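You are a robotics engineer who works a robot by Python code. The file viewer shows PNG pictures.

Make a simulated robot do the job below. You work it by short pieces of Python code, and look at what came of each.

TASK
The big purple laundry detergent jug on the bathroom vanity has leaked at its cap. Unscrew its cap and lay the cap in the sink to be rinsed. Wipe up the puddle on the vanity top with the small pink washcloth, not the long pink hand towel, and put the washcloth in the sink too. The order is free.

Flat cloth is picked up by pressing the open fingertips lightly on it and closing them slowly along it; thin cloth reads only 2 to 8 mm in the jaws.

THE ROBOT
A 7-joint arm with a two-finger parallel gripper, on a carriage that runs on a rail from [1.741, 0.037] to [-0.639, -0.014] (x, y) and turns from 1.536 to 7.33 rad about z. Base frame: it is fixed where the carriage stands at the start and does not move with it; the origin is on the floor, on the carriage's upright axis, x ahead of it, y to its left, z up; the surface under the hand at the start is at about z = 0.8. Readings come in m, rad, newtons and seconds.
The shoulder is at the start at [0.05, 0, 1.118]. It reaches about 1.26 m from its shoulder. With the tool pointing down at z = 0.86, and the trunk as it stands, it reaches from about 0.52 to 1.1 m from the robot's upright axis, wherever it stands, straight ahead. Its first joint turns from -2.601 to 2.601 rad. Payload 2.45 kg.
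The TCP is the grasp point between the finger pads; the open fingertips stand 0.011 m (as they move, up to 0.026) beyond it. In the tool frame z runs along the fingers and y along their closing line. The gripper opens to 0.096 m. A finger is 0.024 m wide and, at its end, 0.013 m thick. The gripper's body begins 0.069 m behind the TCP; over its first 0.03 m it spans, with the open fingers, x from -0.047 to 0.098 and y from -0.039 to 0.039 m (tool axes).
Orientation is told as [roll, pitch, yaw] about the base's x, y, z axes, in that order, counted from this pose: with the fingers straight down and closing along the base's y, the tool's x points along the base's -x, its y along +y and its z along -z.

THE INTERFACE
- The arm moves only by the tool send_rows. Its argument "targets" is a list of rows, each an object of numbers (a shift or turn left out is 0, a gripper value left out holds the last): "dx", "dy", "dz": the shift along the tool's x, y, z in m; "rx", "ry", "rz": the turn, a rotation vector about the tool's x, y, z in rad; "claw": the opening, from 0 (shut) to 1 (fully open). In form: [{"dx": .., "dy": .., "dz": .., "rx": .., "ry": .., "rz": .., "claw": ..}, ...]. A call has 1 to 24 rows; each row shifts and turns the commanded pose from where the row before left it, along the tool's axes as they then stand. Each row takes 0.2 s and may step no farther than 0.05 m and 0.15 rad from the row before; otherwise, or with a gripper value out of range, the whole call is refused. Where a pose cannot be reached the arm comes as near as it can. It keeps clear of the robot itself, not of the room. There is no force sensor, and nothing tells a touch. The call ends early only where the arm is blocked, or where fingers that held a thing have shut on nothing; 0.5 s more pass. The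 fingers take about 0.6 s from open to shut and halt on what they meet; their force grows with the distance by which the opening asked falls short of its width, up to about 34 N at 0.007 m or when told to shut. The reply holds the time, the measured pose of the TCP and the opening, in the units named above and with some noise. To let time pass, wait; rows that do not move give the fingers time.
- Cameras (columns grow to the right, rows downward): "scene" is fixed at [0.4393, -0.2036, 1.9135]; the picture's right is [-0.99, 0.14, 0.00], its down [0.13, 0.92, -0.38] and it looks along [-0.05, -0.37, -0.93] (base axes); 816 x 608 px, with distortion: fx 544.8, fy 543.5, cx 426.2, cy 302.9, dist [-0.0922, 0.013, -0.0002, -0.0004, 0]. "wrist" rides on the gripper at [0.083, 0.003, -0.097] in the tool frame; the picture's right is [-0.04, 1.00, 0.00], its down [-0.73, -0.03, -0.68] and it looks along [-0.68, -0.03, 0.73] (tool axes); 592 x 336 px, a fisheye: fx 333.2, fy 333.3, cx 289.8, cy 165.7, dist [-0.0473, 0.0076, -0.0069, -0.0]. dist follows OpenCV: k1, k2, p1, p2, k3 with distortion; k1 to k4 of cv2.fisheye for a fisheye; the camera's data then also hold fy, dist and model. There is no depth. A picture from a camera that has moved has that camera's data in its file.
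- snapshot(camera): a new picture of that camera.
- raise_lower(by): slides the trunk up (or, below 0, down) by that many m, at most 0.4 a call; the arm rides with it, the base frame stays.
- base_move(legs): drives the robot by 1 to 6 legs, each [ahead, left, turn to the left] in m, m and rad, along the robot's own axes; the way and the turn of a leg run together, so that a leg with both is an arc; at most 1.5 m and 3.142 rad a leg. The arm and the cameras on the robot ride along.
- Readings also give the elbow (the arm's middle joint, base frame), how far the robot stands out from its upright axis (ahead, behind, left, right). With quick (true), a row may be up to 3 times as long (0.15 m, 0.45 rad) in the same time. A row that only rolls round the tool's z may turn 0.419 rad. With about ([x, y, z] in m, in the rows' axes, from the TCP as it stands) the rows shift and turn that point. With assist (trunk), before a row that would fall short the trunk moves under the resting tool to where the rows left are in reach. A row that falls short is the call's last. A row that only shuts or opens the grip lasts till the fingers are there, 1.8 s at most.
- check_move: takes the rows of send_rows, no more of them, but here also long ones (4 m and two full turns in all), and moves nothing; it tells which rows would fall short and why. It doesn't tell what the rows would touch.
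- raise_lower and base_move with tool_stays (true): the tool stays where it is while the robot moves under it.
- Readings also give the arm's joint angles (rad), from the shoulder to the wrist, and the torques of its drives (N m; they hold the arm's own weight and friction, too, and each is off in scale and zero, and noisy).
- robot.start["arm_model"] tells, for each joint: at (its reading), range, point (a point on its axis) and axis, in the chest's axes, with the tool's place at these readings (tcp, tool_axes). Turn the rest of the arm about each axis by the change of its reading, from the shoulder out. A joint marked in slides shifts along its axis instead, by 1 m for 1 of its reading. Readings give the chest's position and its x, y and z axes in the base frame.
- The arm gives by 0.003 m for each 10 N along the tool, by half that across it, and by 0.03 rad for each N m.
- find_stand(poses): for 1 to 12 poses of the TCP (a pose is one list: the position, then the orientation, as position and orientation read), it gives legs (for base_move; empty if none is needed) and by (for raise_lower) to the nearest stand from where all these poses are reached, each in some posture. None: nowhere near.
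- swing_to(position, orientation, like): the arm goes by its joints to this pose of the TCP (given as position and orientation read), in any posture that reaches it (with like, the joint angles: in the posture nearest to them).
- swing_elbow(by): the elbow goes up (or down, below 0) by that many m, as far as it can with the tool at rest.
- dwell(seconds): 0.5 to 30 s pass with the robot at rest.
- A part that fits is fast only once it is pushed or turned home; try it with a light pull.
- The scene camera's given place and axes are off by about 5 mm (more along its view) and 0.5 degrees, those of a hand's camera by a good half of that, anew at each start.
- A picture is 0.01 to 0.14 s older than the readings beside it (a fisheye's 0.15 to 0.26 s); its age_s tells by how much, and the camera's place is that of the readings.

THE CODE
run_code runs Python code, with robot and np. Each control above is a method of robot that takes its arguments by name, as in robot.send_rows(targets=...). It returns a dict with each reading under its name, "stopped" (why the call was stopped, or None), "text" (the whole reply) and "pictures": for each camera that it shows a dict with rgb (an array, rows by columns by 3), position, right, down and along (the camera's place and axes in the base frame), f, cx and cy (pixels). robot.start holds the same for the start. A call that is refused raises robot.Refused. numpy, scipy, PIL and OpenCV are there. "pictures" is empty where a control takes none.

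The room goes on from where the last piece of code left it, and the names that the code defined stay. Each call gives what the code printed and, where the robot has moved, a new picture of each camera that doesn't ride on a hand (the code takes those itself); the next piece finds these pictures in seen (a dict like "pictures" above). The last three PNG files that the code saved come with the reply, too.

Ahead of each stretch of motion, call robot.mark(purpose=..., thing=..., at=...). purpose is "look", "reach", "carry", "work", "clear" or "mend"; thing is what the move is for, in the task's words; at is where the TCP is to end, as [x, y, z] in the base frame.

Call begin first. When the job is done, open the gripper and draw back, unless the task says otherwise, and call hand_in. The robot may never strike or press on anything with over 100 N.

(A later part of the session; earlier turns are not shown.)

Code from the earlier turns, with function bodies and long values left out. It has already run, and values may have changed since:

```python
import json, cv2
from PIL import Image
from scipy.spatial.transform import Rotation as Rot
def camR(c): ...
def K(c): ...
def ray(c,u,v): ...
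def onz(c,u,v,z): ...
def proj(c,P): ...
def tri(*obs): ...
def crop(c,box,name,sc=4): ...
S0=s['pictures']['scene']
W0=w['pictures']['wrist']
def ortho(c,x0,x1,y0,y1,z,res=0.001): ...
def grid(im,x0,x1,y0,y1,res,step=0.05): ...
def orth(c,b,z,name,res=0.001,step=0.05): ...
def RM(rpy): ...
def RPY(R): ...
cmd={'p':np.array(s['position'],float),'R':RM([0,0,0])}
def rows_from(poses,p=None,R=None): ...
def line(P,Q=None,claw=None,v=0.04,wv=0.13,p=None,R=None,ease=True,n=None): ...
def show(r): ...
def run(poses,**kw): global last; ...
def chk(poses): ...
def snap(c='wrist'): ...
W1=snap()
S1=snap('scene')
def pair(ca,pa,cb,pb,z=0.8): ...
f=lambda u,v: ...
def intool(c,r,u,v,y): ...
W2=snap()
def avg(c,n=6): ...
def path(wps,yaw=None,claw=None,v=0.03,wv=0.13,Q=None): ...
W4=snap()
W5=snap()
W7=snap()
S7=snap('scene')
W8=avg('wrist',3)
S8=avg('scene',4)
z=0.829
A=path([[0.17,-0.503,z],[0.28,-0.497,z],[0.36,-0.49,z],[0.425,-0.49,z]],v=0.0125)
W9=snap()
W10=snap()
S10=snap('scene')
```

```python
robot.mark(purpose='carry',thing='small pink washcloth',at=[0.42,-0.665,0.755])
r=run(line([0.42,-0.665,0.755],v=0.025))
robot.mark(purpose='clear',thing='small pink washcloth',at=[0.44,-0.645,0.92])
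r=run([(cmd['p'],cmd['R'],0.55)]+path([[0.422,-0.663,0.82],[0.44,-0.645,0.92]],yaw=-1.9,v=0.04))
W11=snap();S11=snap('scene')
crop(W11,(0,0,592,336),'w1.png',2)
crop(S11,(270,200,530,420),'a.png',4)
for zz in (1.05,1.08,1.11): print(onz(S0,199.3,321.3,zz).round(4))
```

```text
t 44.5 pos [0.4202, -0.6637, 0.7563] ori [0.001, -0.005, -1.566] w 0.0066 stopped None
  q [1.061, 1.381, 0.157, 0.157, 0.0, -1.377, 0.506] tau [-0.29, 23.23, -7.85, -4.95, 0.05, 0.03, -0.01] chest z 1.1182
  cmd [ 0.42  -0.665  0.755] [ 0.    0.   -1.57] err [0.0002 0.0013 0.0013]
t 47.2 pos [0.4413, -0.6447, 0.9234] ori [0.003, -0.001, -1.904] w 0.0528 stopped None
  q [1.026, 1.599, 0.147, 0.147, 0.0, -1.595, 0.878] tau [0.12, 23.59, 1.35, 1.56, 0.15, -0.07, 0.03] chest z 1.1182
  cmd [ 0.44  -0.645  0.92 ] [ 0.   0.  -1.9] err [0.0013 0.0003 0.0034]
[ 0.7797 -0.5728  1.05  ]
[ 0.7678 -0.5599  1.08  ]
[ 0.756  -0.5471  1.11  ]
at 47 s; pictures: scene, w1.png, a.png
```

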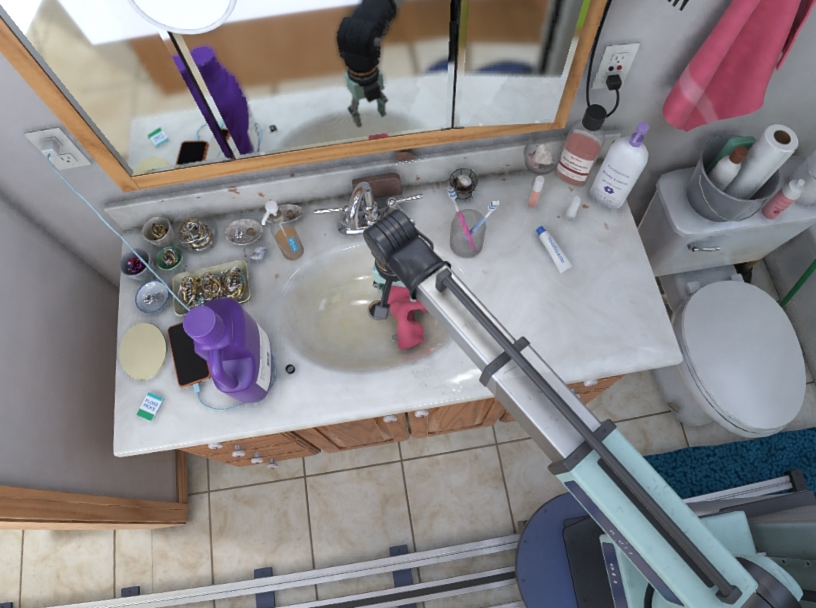

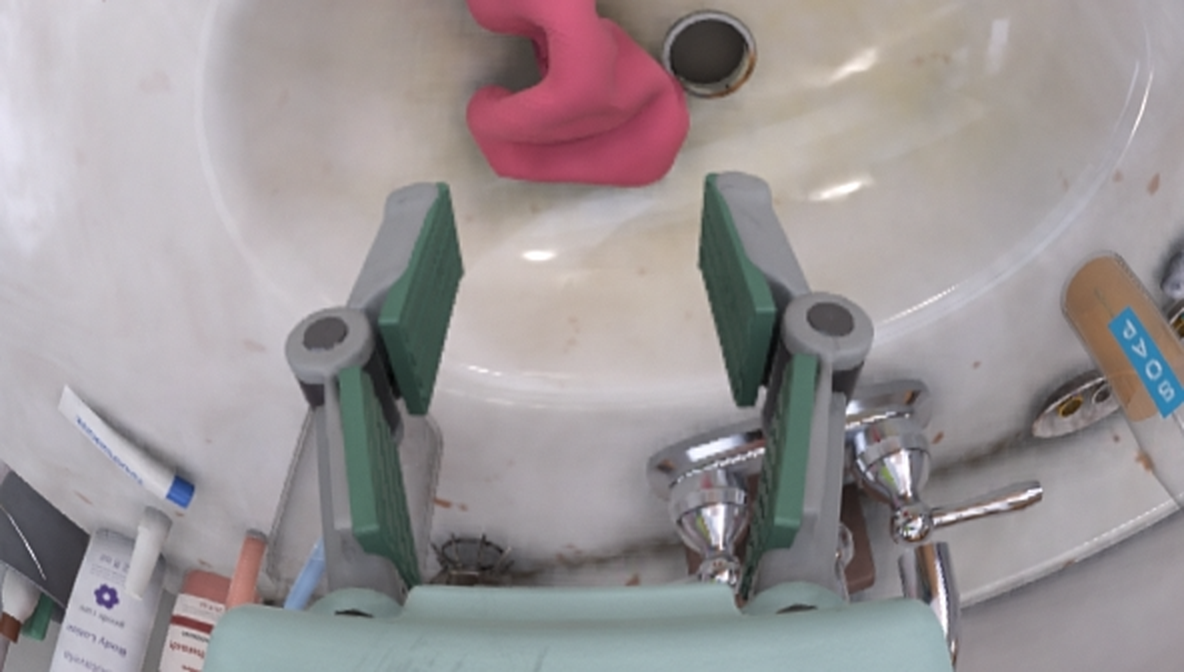

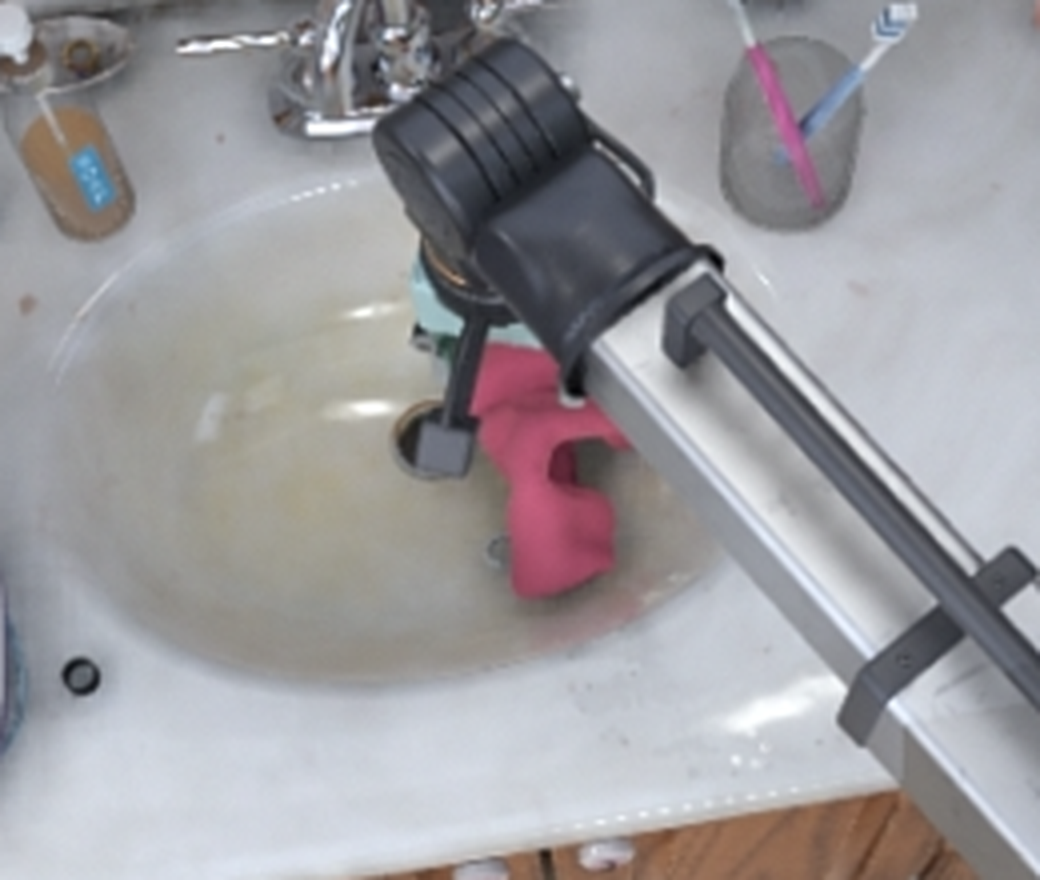

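```python
SJ=avg('scene',6)
A=path([[0.495,-0.627,1.06],[0.61,-0.597,1.155],[0.768,-0.56,1.15]],yaw=-3.55,claw=1.0,v=0.04)
print(len(A));c=robot.check_move(targets=rows_from(A));print(c['text'])
if 'every row' in c['text']:
    robot.mark(purpose='reach',thing="detergent jug's cap",at=[0.768,-0.56,1.15])
    r=run(A)
    W12=avg('wrist',4);S12=avg('scene',4);r12=r
    crop(W12,(0,0,592,336),'w1.png',2)
    crop(SJ,(170,285,290,410),'a.png',8)
```

```text
14
every row is in reach
t 50.6 pos [0.7697, -0.5579, 1.1511] ori [0.002, 0.002, 2.733] w 0.0955 stopped None
  q [0.658, 1.838, 0.243, 0.243, -0.003, -1.836, 2.89] tau [-0.62, 29.02, 11.13, 7.82, 0.17, 0.1, 0.0] chest z 1.1182
  cmd [ 0.768 -0.56   1.15 ] [0.    0.    2.733] err [0.0017 0.0021 0.0011]
at 51 s; pictures: scene, w1.png, a.png
```

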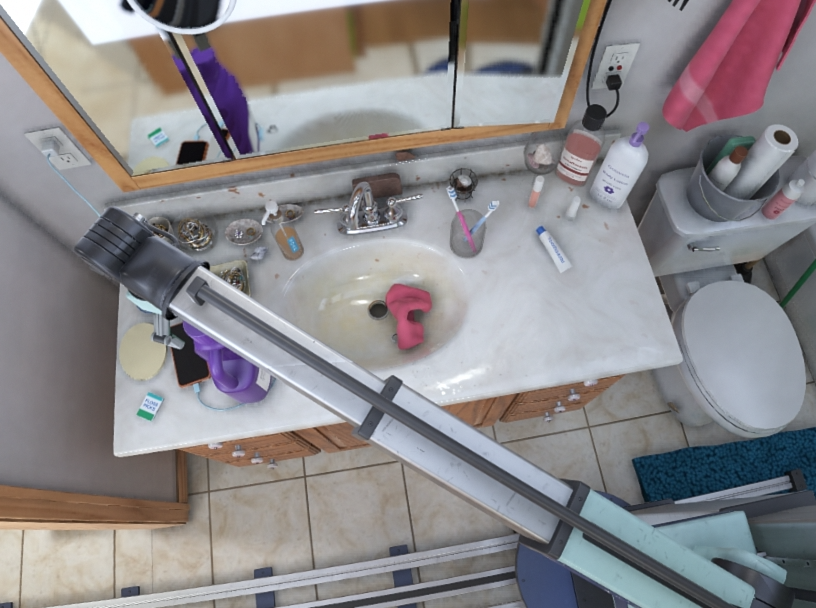

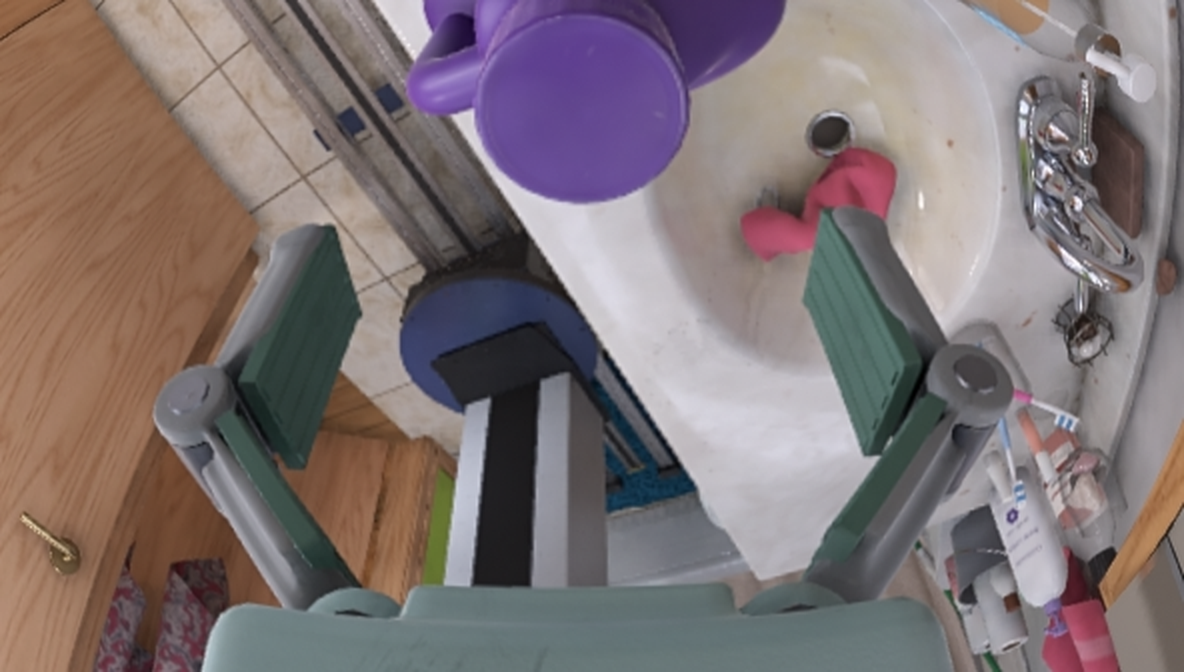

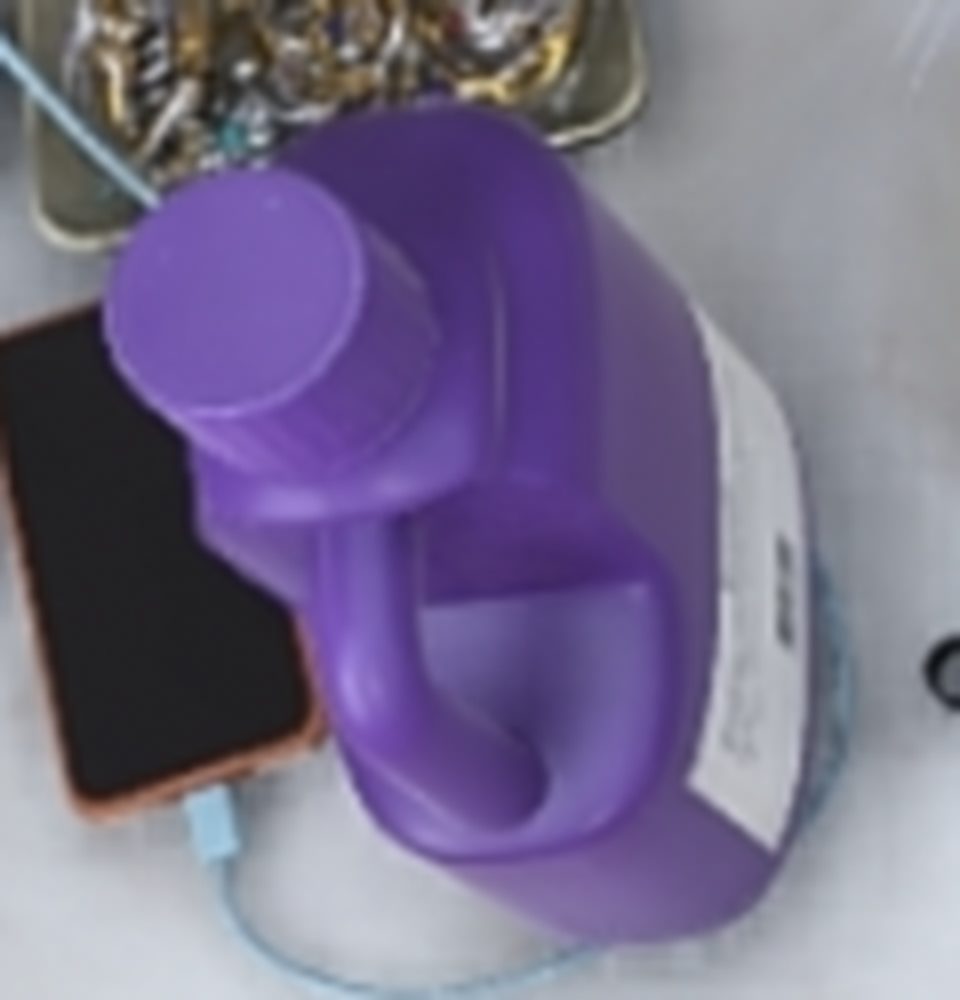

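```python
from scipy.optimize import least_squares
from scipy.ndimage import map_coordinates, gaussian_filter
feat={'drain':[(SJ,378,309.5),(W0,263,106.5),(W1,573.3,78.5),(W4,527.3,168.3),(W5,526.8,166.8),(W7,392.8,180.3),(W11,354.8,26.3),(W12,414.8,66.3)],
'ss':[(SJ,376.7,259.7),(W0,209.5,120),(W1,572.3,147.3),(W4,505.8,253.3),(W8,516.3,260.3),(W12,474.8,71.3)],
'bs':[(SJ,276.5,275.5),(W0,240,213.5),(W10,559.3,188.3),(W11,576.8,91.3)],
'ps':[(SJ,*proj(S1,[*f(231,181),.8])[0]),(W1,*proj(W1,[*f(230,184),.8])[0]),(W10,69,158),(W11,126.3,172.8),(W2,575.3,204)],
'sp':[(SJ,324.7,234),(W10,447.8,253.3),(W11,487.8,182.3)]}
tiles=[]
for k,o in feat.items():
    row=[]
    for c,u,v in o:
        M=np.array([[.25,0,u-15],[0,.25,v-15]]);t=cv2.warpAffine(c['rgb'],M,(120,120),flags=cv2.INTER_CUBIC|cv2.WARP_INVERSE_MAP);cv2.circle(t,(60,60),1,(0,255,0),-1);row.append(t)
    row+= [np.zeros((120,120,3),np.uint8)]*(8-len(row));tiles.append(np.hstack(row))
Image.fromarray(np.vstack(tiles)).save('a.png')
capS=[(170+(u+.5)/8-.5,285+(v+.5)/8-.5) for u,v in [(103,305),(120,250),(160,202),(205,175),(250,167),(305,180),(345,220),(363,275),(350,330),(310,380),(260,410),(210,418),(155,403),(117,362)]]
capW=[((u+.5)/2-.5,(v+.5)/2-.5) for u,v in [(474,110),(484,68),(515,33),(550,18),(585,14),(625,22),(665,50),(689,105),(678,150),(640,187),(583,203),(525,187),(487,152)]]
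def adj(c,x):
    o=dict(c);R=camR(c);d=x[:6] if c['model']=='fisheye' else x[6:12]
    o['position']=c['position']+R@d[:3];R=R@Rot.from_rotvec(d[3:]).as_matrix();o['right'],o['down'],o['along']=R.T;return o
P0=np.concatenate([tri(*o)[0] for o in feat.values()])
def res(x,fix=False):
    k=1000 if fix else 1
    r=list(k*x[:3]/.003)+list(k*x[3:6]/.005)+list(k*x[6:9]/np.array([.005,.005,.008]))+list(k*x[9:12]/.009)
    for i,o in enumerate(feat.values()):
        for c,u,v in o: r+=list((proj(adj(c,x),x[16+3*i:19+3*i])[0]-[u,v])/(.9 if c['model']=='fisheye' else .5))
    for c,pts,sg in ((SJ,capS,.001),(W12,capW,.0008)):
        a=adj(c,x)
        r+=[(np.linalg.norm(onz(a,u,v,x[14])[:2]-x[12:14])-x[15])/sg for u,v in pts]
    return np.array(r)
x0=np.r_[np.zeros(12),.768,-.56,1.08,.027,P0]
for fix in (True,False):
    sol=least_squares(res,x0,args=(fix,));X=sol.x;sd=np.sqrt(np.diag(np.linalg.inv(sol.jac.T@sol.jac)))
    print(fix,sol.cost,'cap',X[12:16].round(4),sd[12:16].round(4));print(X[:12].round(4),sd[:12].round(4));print(X[16:].reshape(-1,3).round(4))
im=cv2.resize(W12['rgb'][:130,190:400],None,fx=5,fy=5,interpolation=cv2.INTER_CUBIC)
th=np.linspace(0,6.28,50)
for dz in (0,.04):
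  for u,v in proj(adj(W12,X),np.c_[X[12]+X[15]*np.cos(th),X[13]+X[15]*np.sin(th),np.full(50,X[14]-dz)]): cv2.circle(im,(int((u-190+.5)*5),int((v+.5)*5)),1,(0,255,0),-1)
Image.fromarray(im).save('b.png')
orth(S12,(0.05,0.55,-0.8,-0.38),0.8,'o1.png',res=0.0005)
```

```text
True 157.02187370024694 cap [ 0.7741 -0.5619  1.0728  0.0295] [0.0002 0.0002 0.0005 0.0002]
[ 0.  0.  0. -0. -0.  0. -0.  0. -0. -0. -0. -0.] [0. 0. 0. 0. 0. 0. 0. 0. 0. 0. 0. 0.]
[[ 0.4937 -0.7028  0.6726]
 [ 0.479  -0.8087  0.735 ]
 [ 0.7028 -0.7663  0.8037]
 [ 0.2366 -0.7095  0.7984]
 [ 0.5864 -0.8539  0.8072]]
False 19.843389628873158 cap [ 0.7784 -0.5636  1.086   0.028 ] [0.0011 0.0009 0.0031 0.0003]
[ 0.0013 -0.0004  0.0026 -0.0052 -0.0004  0.0025 -0.0017 -0.0008 -0.0143
 -0.     -0.0035  0.0088] [0.0012 0.0022 0.0022 0.0025 0.0023 0.0015 0.0044 0.0037 0.0041 0.003
 0.0034 0.0031]
[[ 0.4949 -0.7049  0.6734]
 [ 0.4809 -0.8106  0.7364]
 [ 0.7122 -0.775   0.7974]
 [ 0.2377 -0.712   0.7971]
 [ 0.592  -0.8653  0.8008]]
at 51 s; pictures: a.png, b.png, o1.png
```

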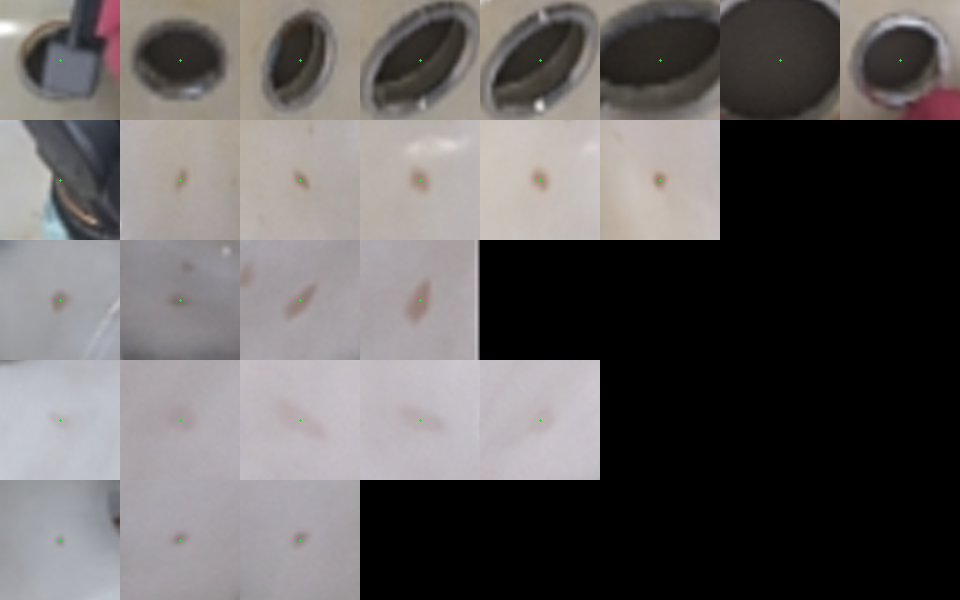

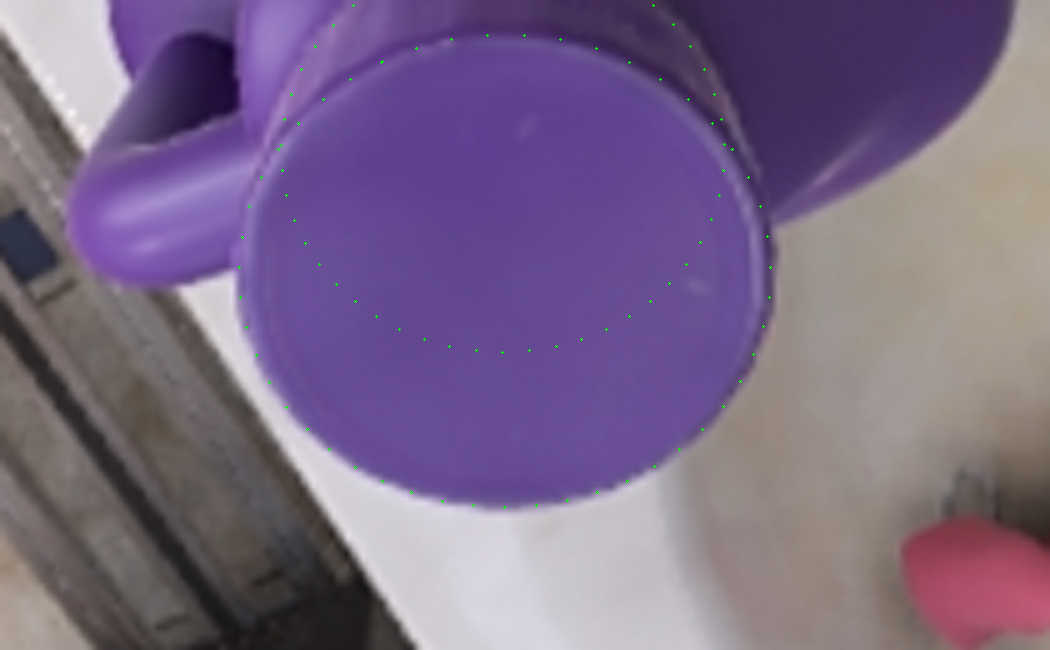

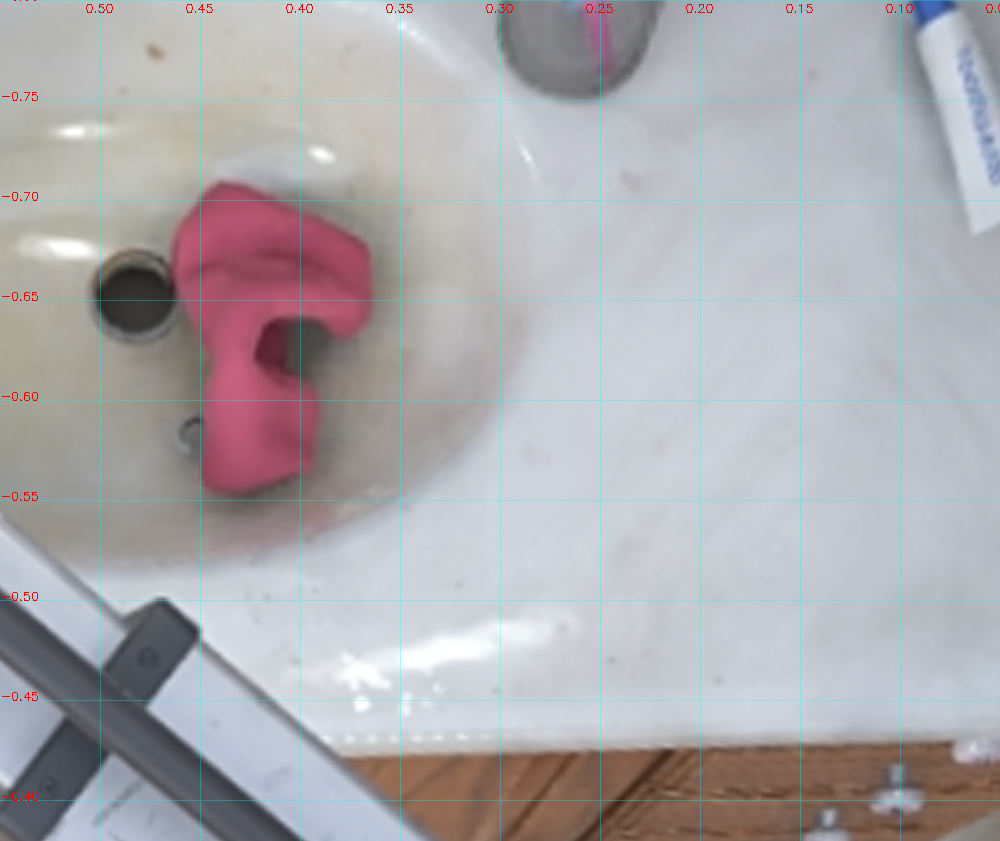

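```python
robot.mark(purpose='reach',thing="detergent jug's cap",at=[0.778,-0.5636,1.079])
r=run(path([[0.777,-0.5634,1.115],[0.778,-0.5636,1.079]],yaw=-3.6,v=0.02))
W13=avg('wrist',6);r13=r
crop(W13,(0,0,592,336),'w1.png',2)
def overlay(c,box,circles,name,sc=5):
    x0,y0,x1,y1=box;im=cv2.resize(c['rgb'][y0:y1,x0:x1],None,fx=sc,fy=sc,interpolation=cv2.INTER_CUBIC)
    for cx,cy,cz,rr in circles:
        for u,v in proj(adj(c,X),np.c_[cx+rr*np.cos(th),cy+rr*np.sin(th),np.full(50,cz)]): cv2.circle(im,(int((u-x0+.5)*sc),int((v-y0+.5)*sc)),1,(0,255,0),-1)
    Image.fromarray(im).save(name)
overlay(W13,(170,50,410,270),[X[12:16],X[12:16]-[0,0,.04,0]],'b.png',4)
```

```text
t 52.1 pos [0.7784, -0.5646, 1.0794] ori [0.001, 0.001, 2.682] w 0.0955 stopped None
  q [0.658, 1.761, 0.239, 0.239, -0.002, -1.759, 2.943] tau [-0.48, 28.58, 7.64, 5.65, 0.07, 0.09, 0.04] chest z 1.1182
  cmd [ 0.778  -0.5636  1.079 ] [0.    0.    2.683] err [ 0.0004 -0.001   0.0004]
at 52 s; pictures: scene, w1.png, b.png
```

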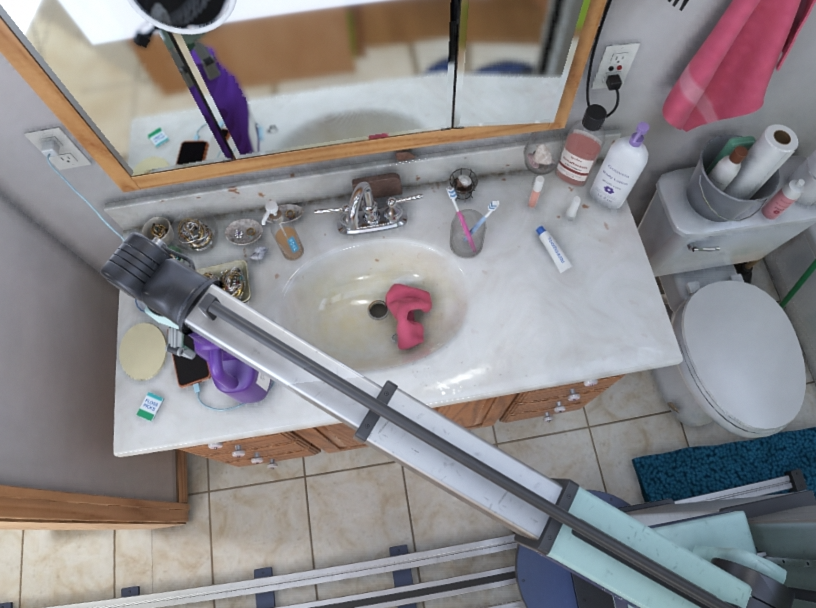

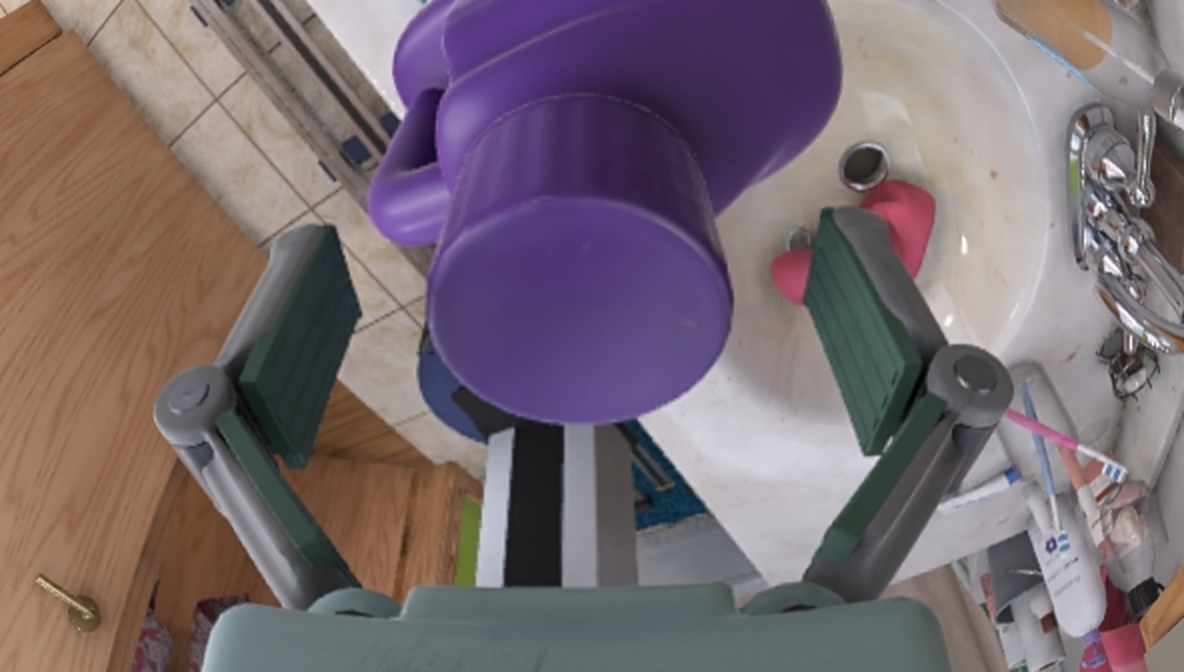

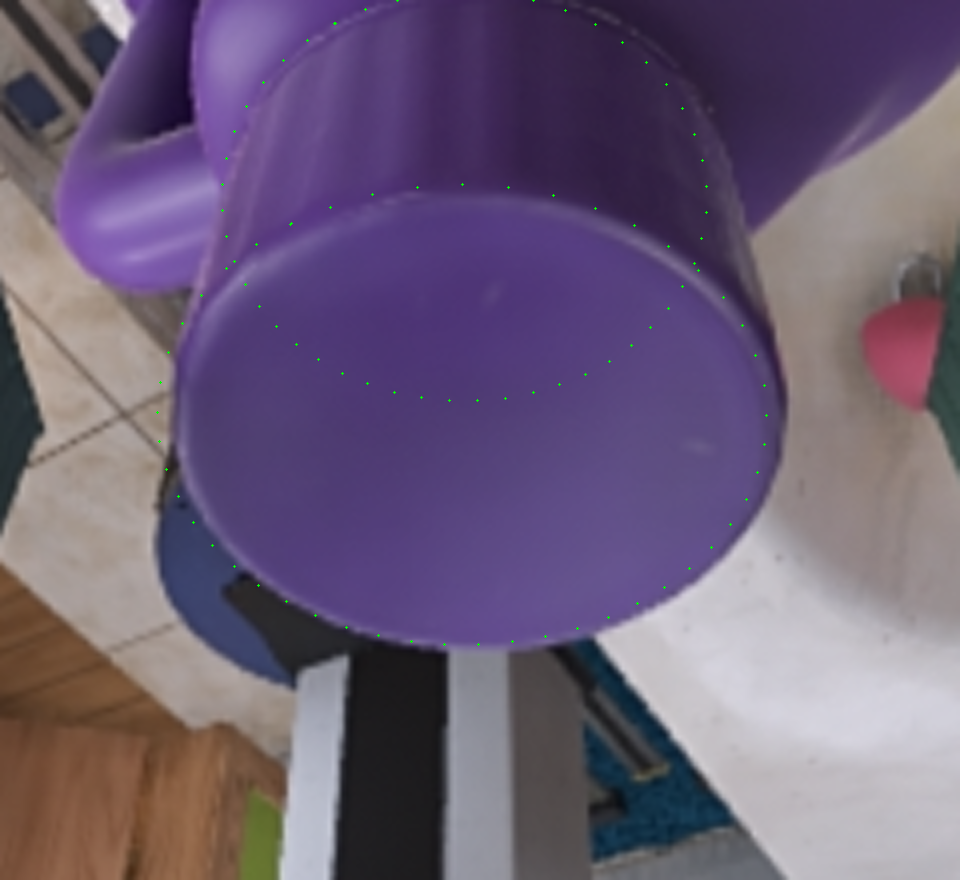

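```python
PC=cmd['p'].copy();S13=avg('scene',4)
robot.mark(purpose='reach',thing="detergent jug's cap",at=list(PC))
r=run([(PC,cmd['R'],0.0)])
W14=snap()
robot.mark(purpose='work',thing="detergent jug's cap",at=list(PC))
r=run([(PC,RM([0,0,y]),None) for y in (-3.54,-3.45,-3.36,-3.28)])
W15=snap();S15=avg('scene',4)
Image.fromarray(np.vstack([W14['rgb'],W15['rgb']])).resize((1036,1176),Image.LANCZOS).save('w1.png')
def side(cs,box,name,sc=5):
    Image.fromarray(np.hstack([cv2.resize(c['rgb'][box[1]:box[3],box[0]:box[2]],None,fx=sc,fy=sc,interpolation=cv2.INTER_CUBIC) for c in cs])).save(name)
side([S13,S15],(160,290,300,420),'a.png',4)
```

```text
t 53.3 pos [0.7783, -0.5633, 1.0799] ori [0.001, 0.003, 2.682] w 0.0582 stopped None
  q [0.658, 1.761, 0.239, 0.239, -0.002, -1.758, 2.943] tau [-0.61, 26.63, 6.99, 4.96, 0.15, -0.05, 0.01] chest z 1.1182
  cmd [ 0.778  -0.5636  1.079 ] [0.    0.    2.683] err [0.0003 0.0003 0.0009]
t 54.7 pos [0.7791, -0.5631, 1.08] ori [0.003, -0.001, 2.991] w 0.0582 stopped None
  q [0.658, 1.761, 0.239, 0.239, -0.003, -1.761, 2.634] tau [-0.86, 28.79, 7.86, 5.79, 0.26, -0.02, -0.48] chest z 1.1182
  cmd [ 0.778  -0.5636  1.079 ] [0.    0.    3.003] err [0.0011 0.0005 0.001 ]
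at 55 s; pictures: scene, w1.png, a.png
```

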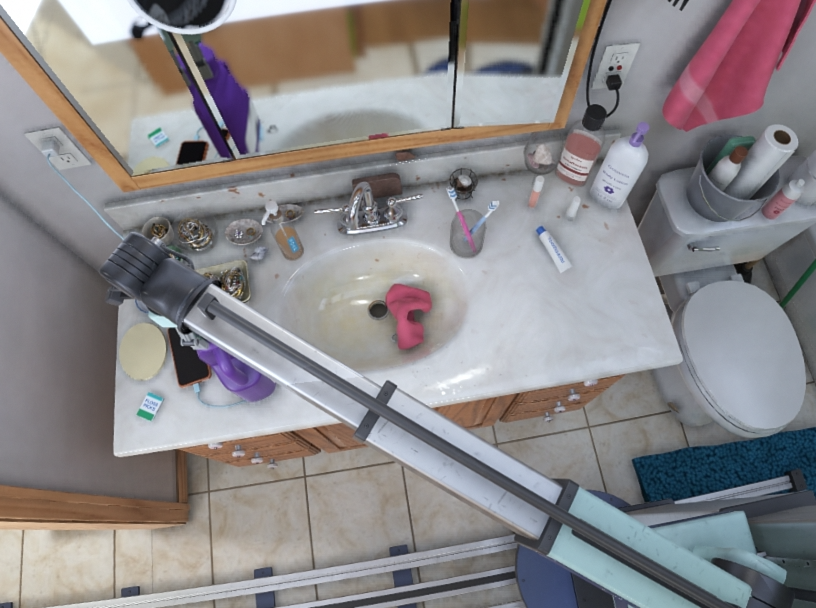

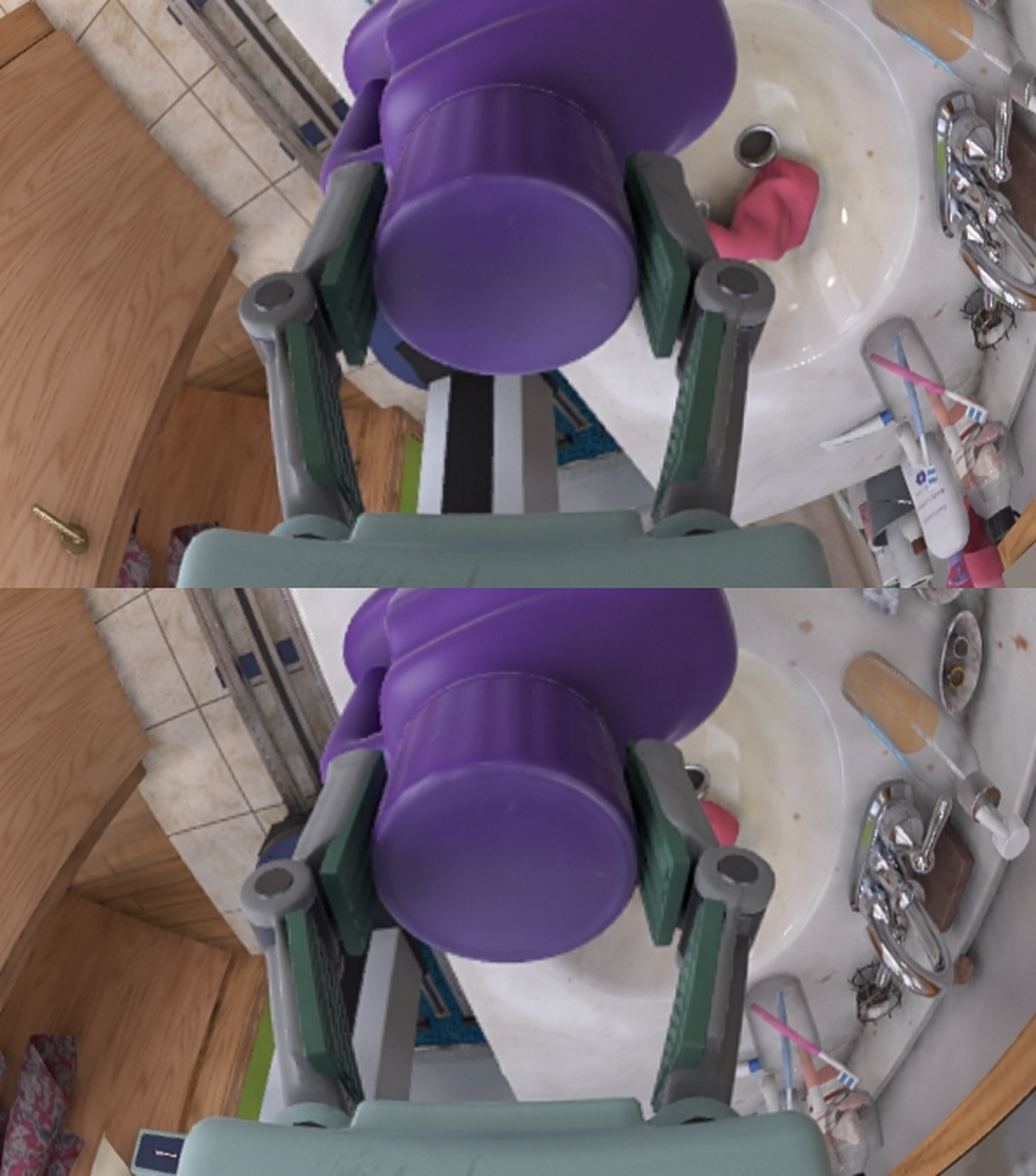

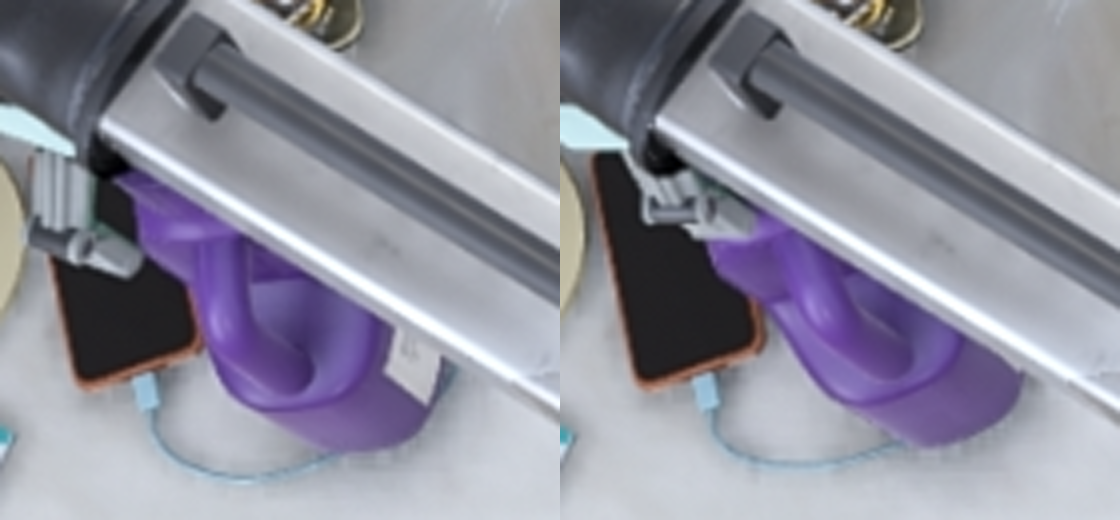

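```python
robot.mark(purpose='mend',thing="detergent jug",at=list(PC))
r=run([(PC,RM([0,0,y]),None) for y in (-3.36,-3.48,-3.57,-3.62)])
robot.mark(purpose='work',thing="detergent jug's cap",at=list(PC-[0,0,.008]))
r=run([(PC-[0,0,d],RM([0,0,-3.61]),None) for d in (.004,.008)])
W16=snap();S16=avg('scene',4)
Image.fromarray(np.vstack([W14['rgb'],W16['rgb']])).resize((1036,1176),Image.LANCZOS).save('w1.png')
side([S13,S16],(160,290,300,420),'a.png',4)
```

```text
t 55.9 pos [0.7787, -0.5645, 1.0798] ori [0.0, 0.006, 2.683] w 0.0582 stopped None
  q [0.66, 1.761, 0.239, 0.239, 0.0, -1.758, 2.943] tau [0.44, 26.72, 6.92, 4.95, -0.01, -0.11, 0.52] chest z 1.1182
  cmd [ 0.778  -0.5636  1.079 ] [0.    0.    2.663] err [ 0.0007 -0.0009  0.0008]
t 56.4 pos [0.7785, -0.5643, 1.0797] ori [0.0, 0.005, 2.682] w 0.0582 stopped None
  q [0.66, 1.761, 0.239, 0.239, 0.0, -1.756, 2.939] tau [0.47, 16.27, 3.28, 1.64, -0.12, -0.33, 0.39] chest z 1.1189
  cmd [ 0.778  -0.5636  1.071 ] [0.    0.    2.673] err [ 0.0005 -0.0007  0.0087]
at 56 s; pictures: scene, w1.png, a.png
```

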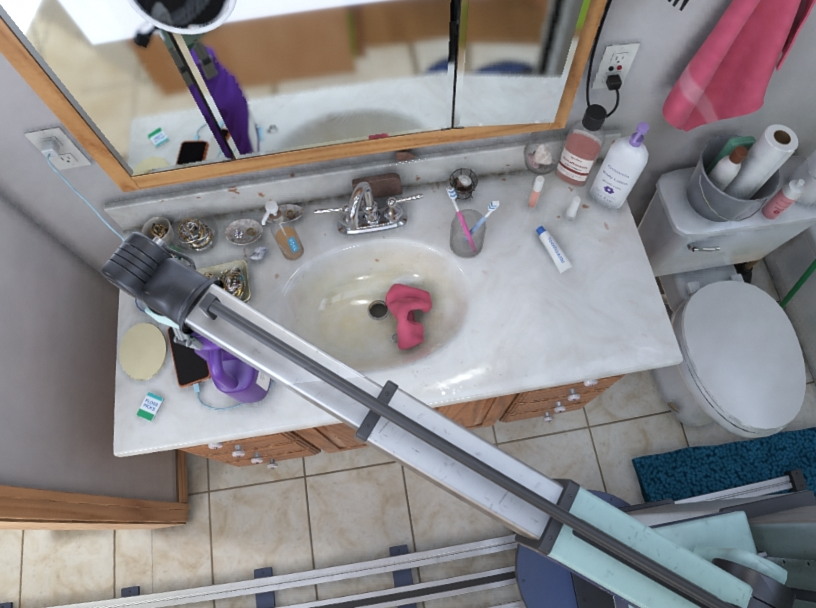

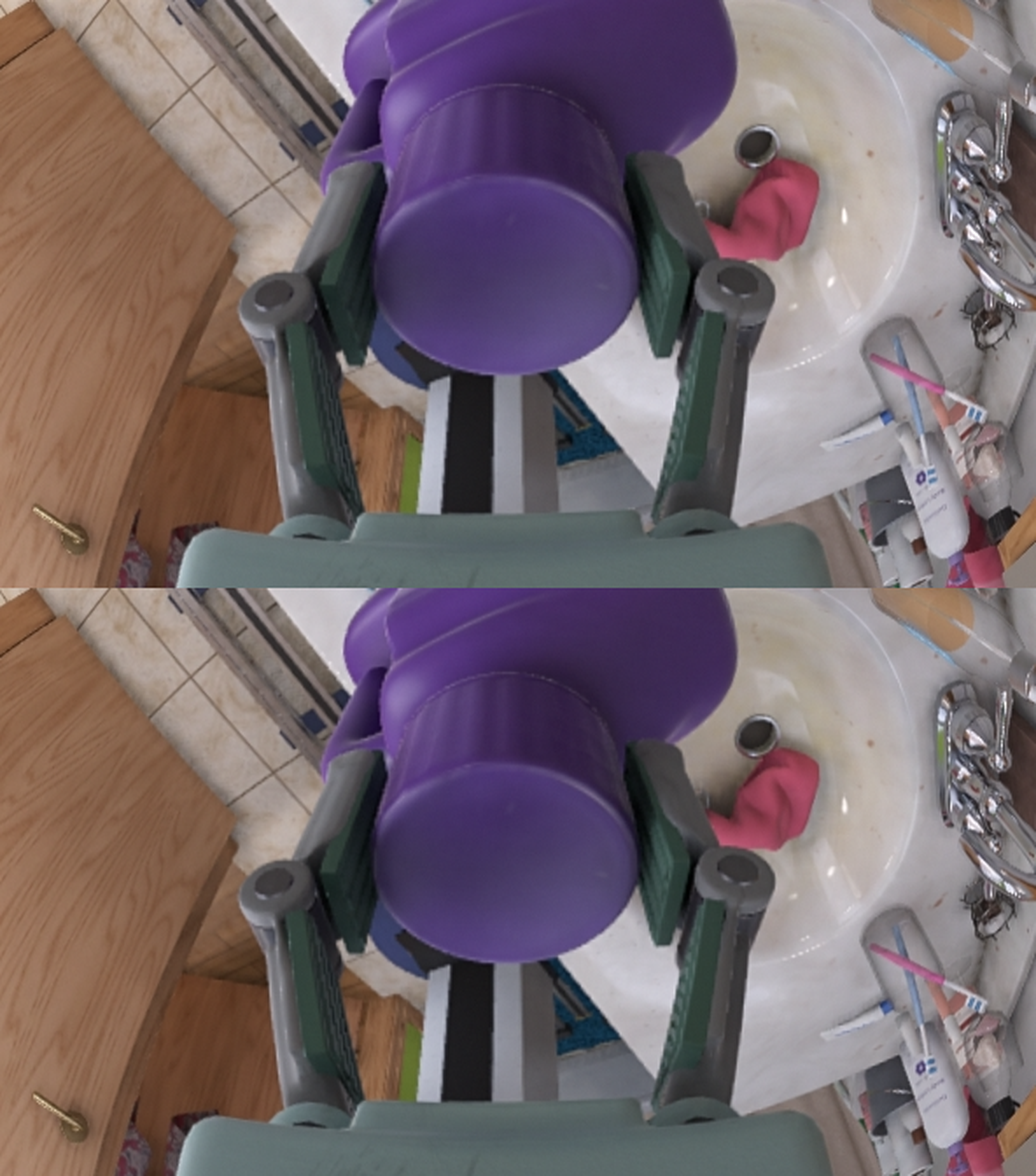

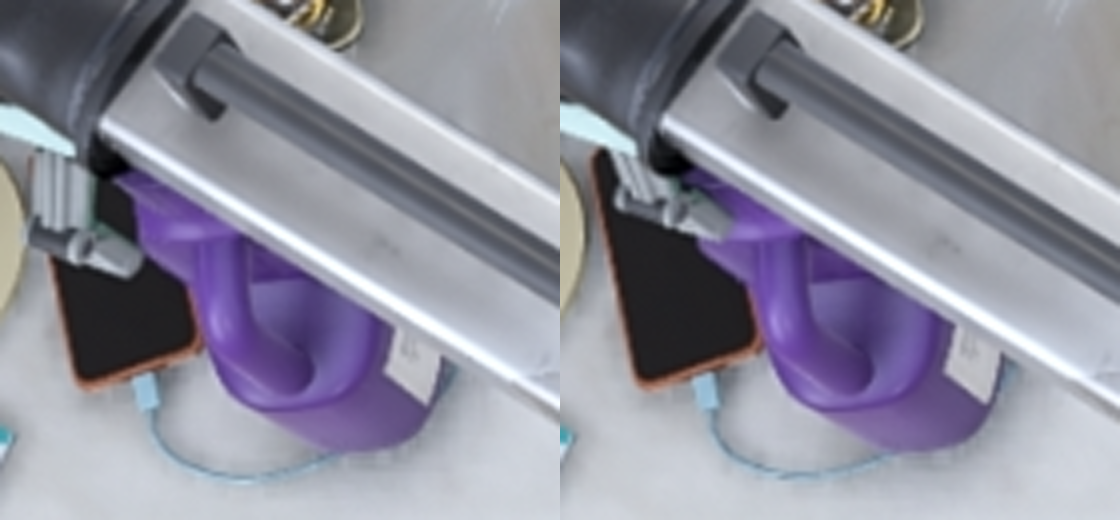

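```python
robot.mark(purpose='work',thing="detergent jug's cap",at=list(PC))
PD=PC-[0,0,.015]
r=run([(PC-[0,0,.012],RM([0,0,-3.6]),None)]+[(PD,RM([0,0,y]),None) for y in (-3.59,-3.53,-3.44,-3.36,-3.30)])
W17=snap();S17=avg('scene',4)
Image.fromarray(np.vstack([W14['rgb'],W17['rgb']])).resize((1036,1176),Image.LANCZOS).save('w1.png')
side([S13,S17],(160,290,300,420),'a.png',4)
```

```text
t 58.4 pos [0.778, -0.5632, 1.0742] ori [0.004, 0.006, 2.959] w 0.0569 stopped None
  q [0.658, 1.754, 0.239, 0.239, -0.002, -1.749, 2.667] tau [-0.81, 12.63, 3.3, 1.63, 0.12, 0.05, -0.5] chest z 1.1187
  cmd [ 0.778  -0.5636  1.064 ] [0.    0.    2.983] err [-0.      0.0004  0.0102]
at 58 s; pictures: scene, w1.png, a.png
```

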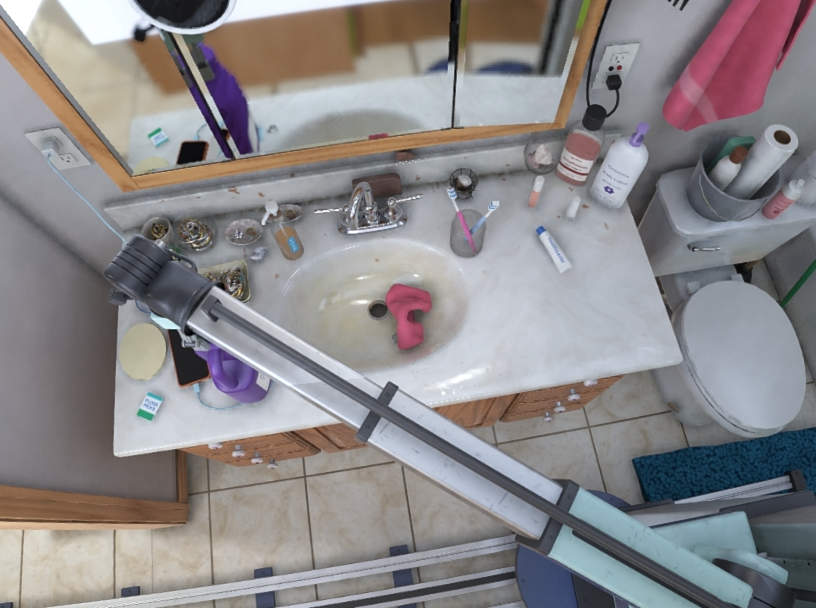

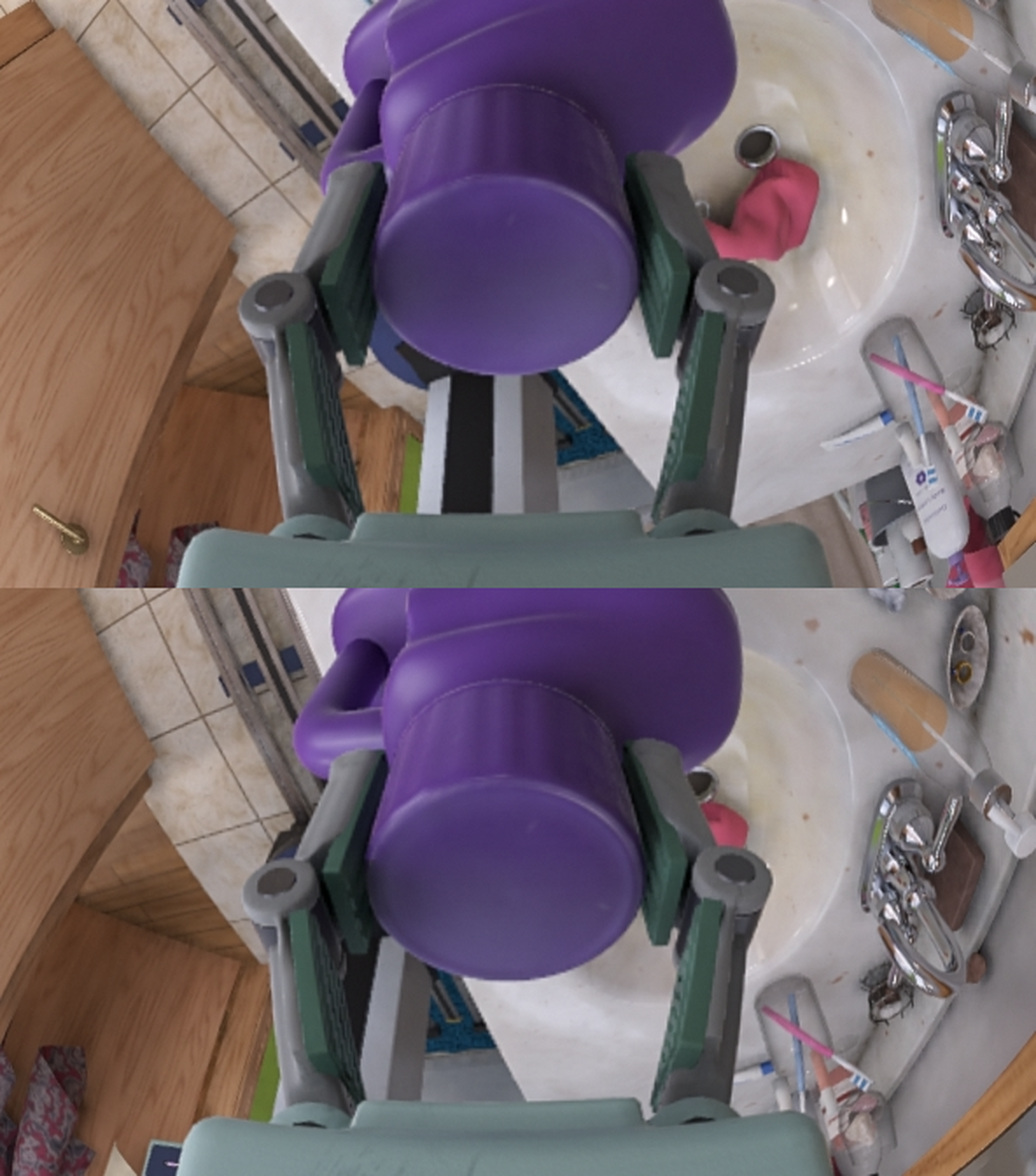

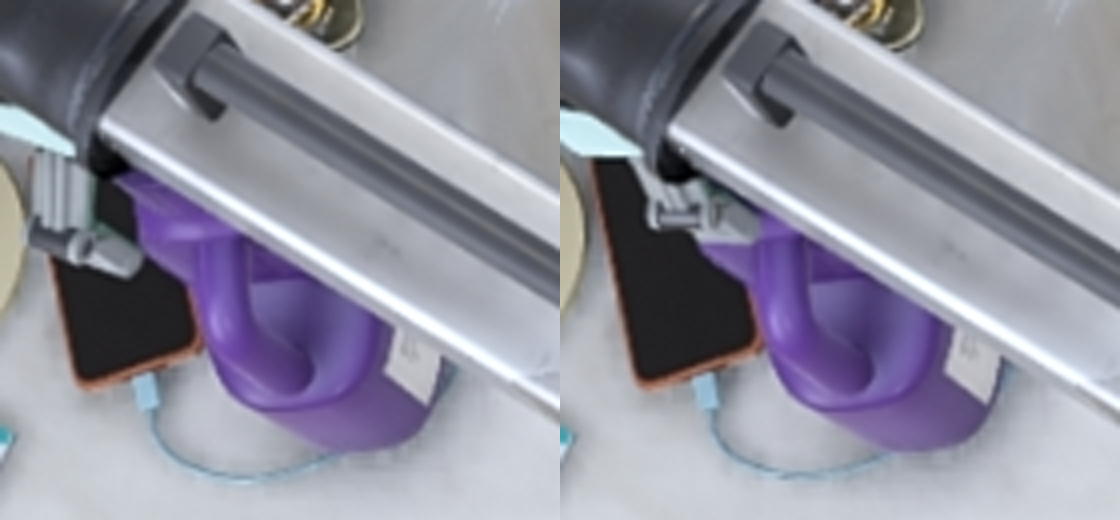

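```python
W17=avg('wrist',10)
def captop(cs,name,zt=1.086):
    T=[];U=[]
    for c in cs:
        im=ortho(adj(c,X),PC[0]-.035,PC[0]+.035,PC[1]-.035,PC[1]+.035,zt,0.0002)[:350,:350];T.append(im)
        g=im.astype(float).mean(2);h=gaussian_filter(g,1.5)-gaussian_filter(g,10)
        U.append(np.repeat(np.clip(128+h*22,0,255).astype(np.uint8)[...,None],3,2))
    Image.fromarray(np.vstack([np.hstack(T),np.hstack(U)])).save(name)
captop([W13,W15,W16,W17],'a.png')
crop(W17,(170,30,410,250),'b.png',4)
```

```text
at 58 s; pictures: a.png, b.png
```

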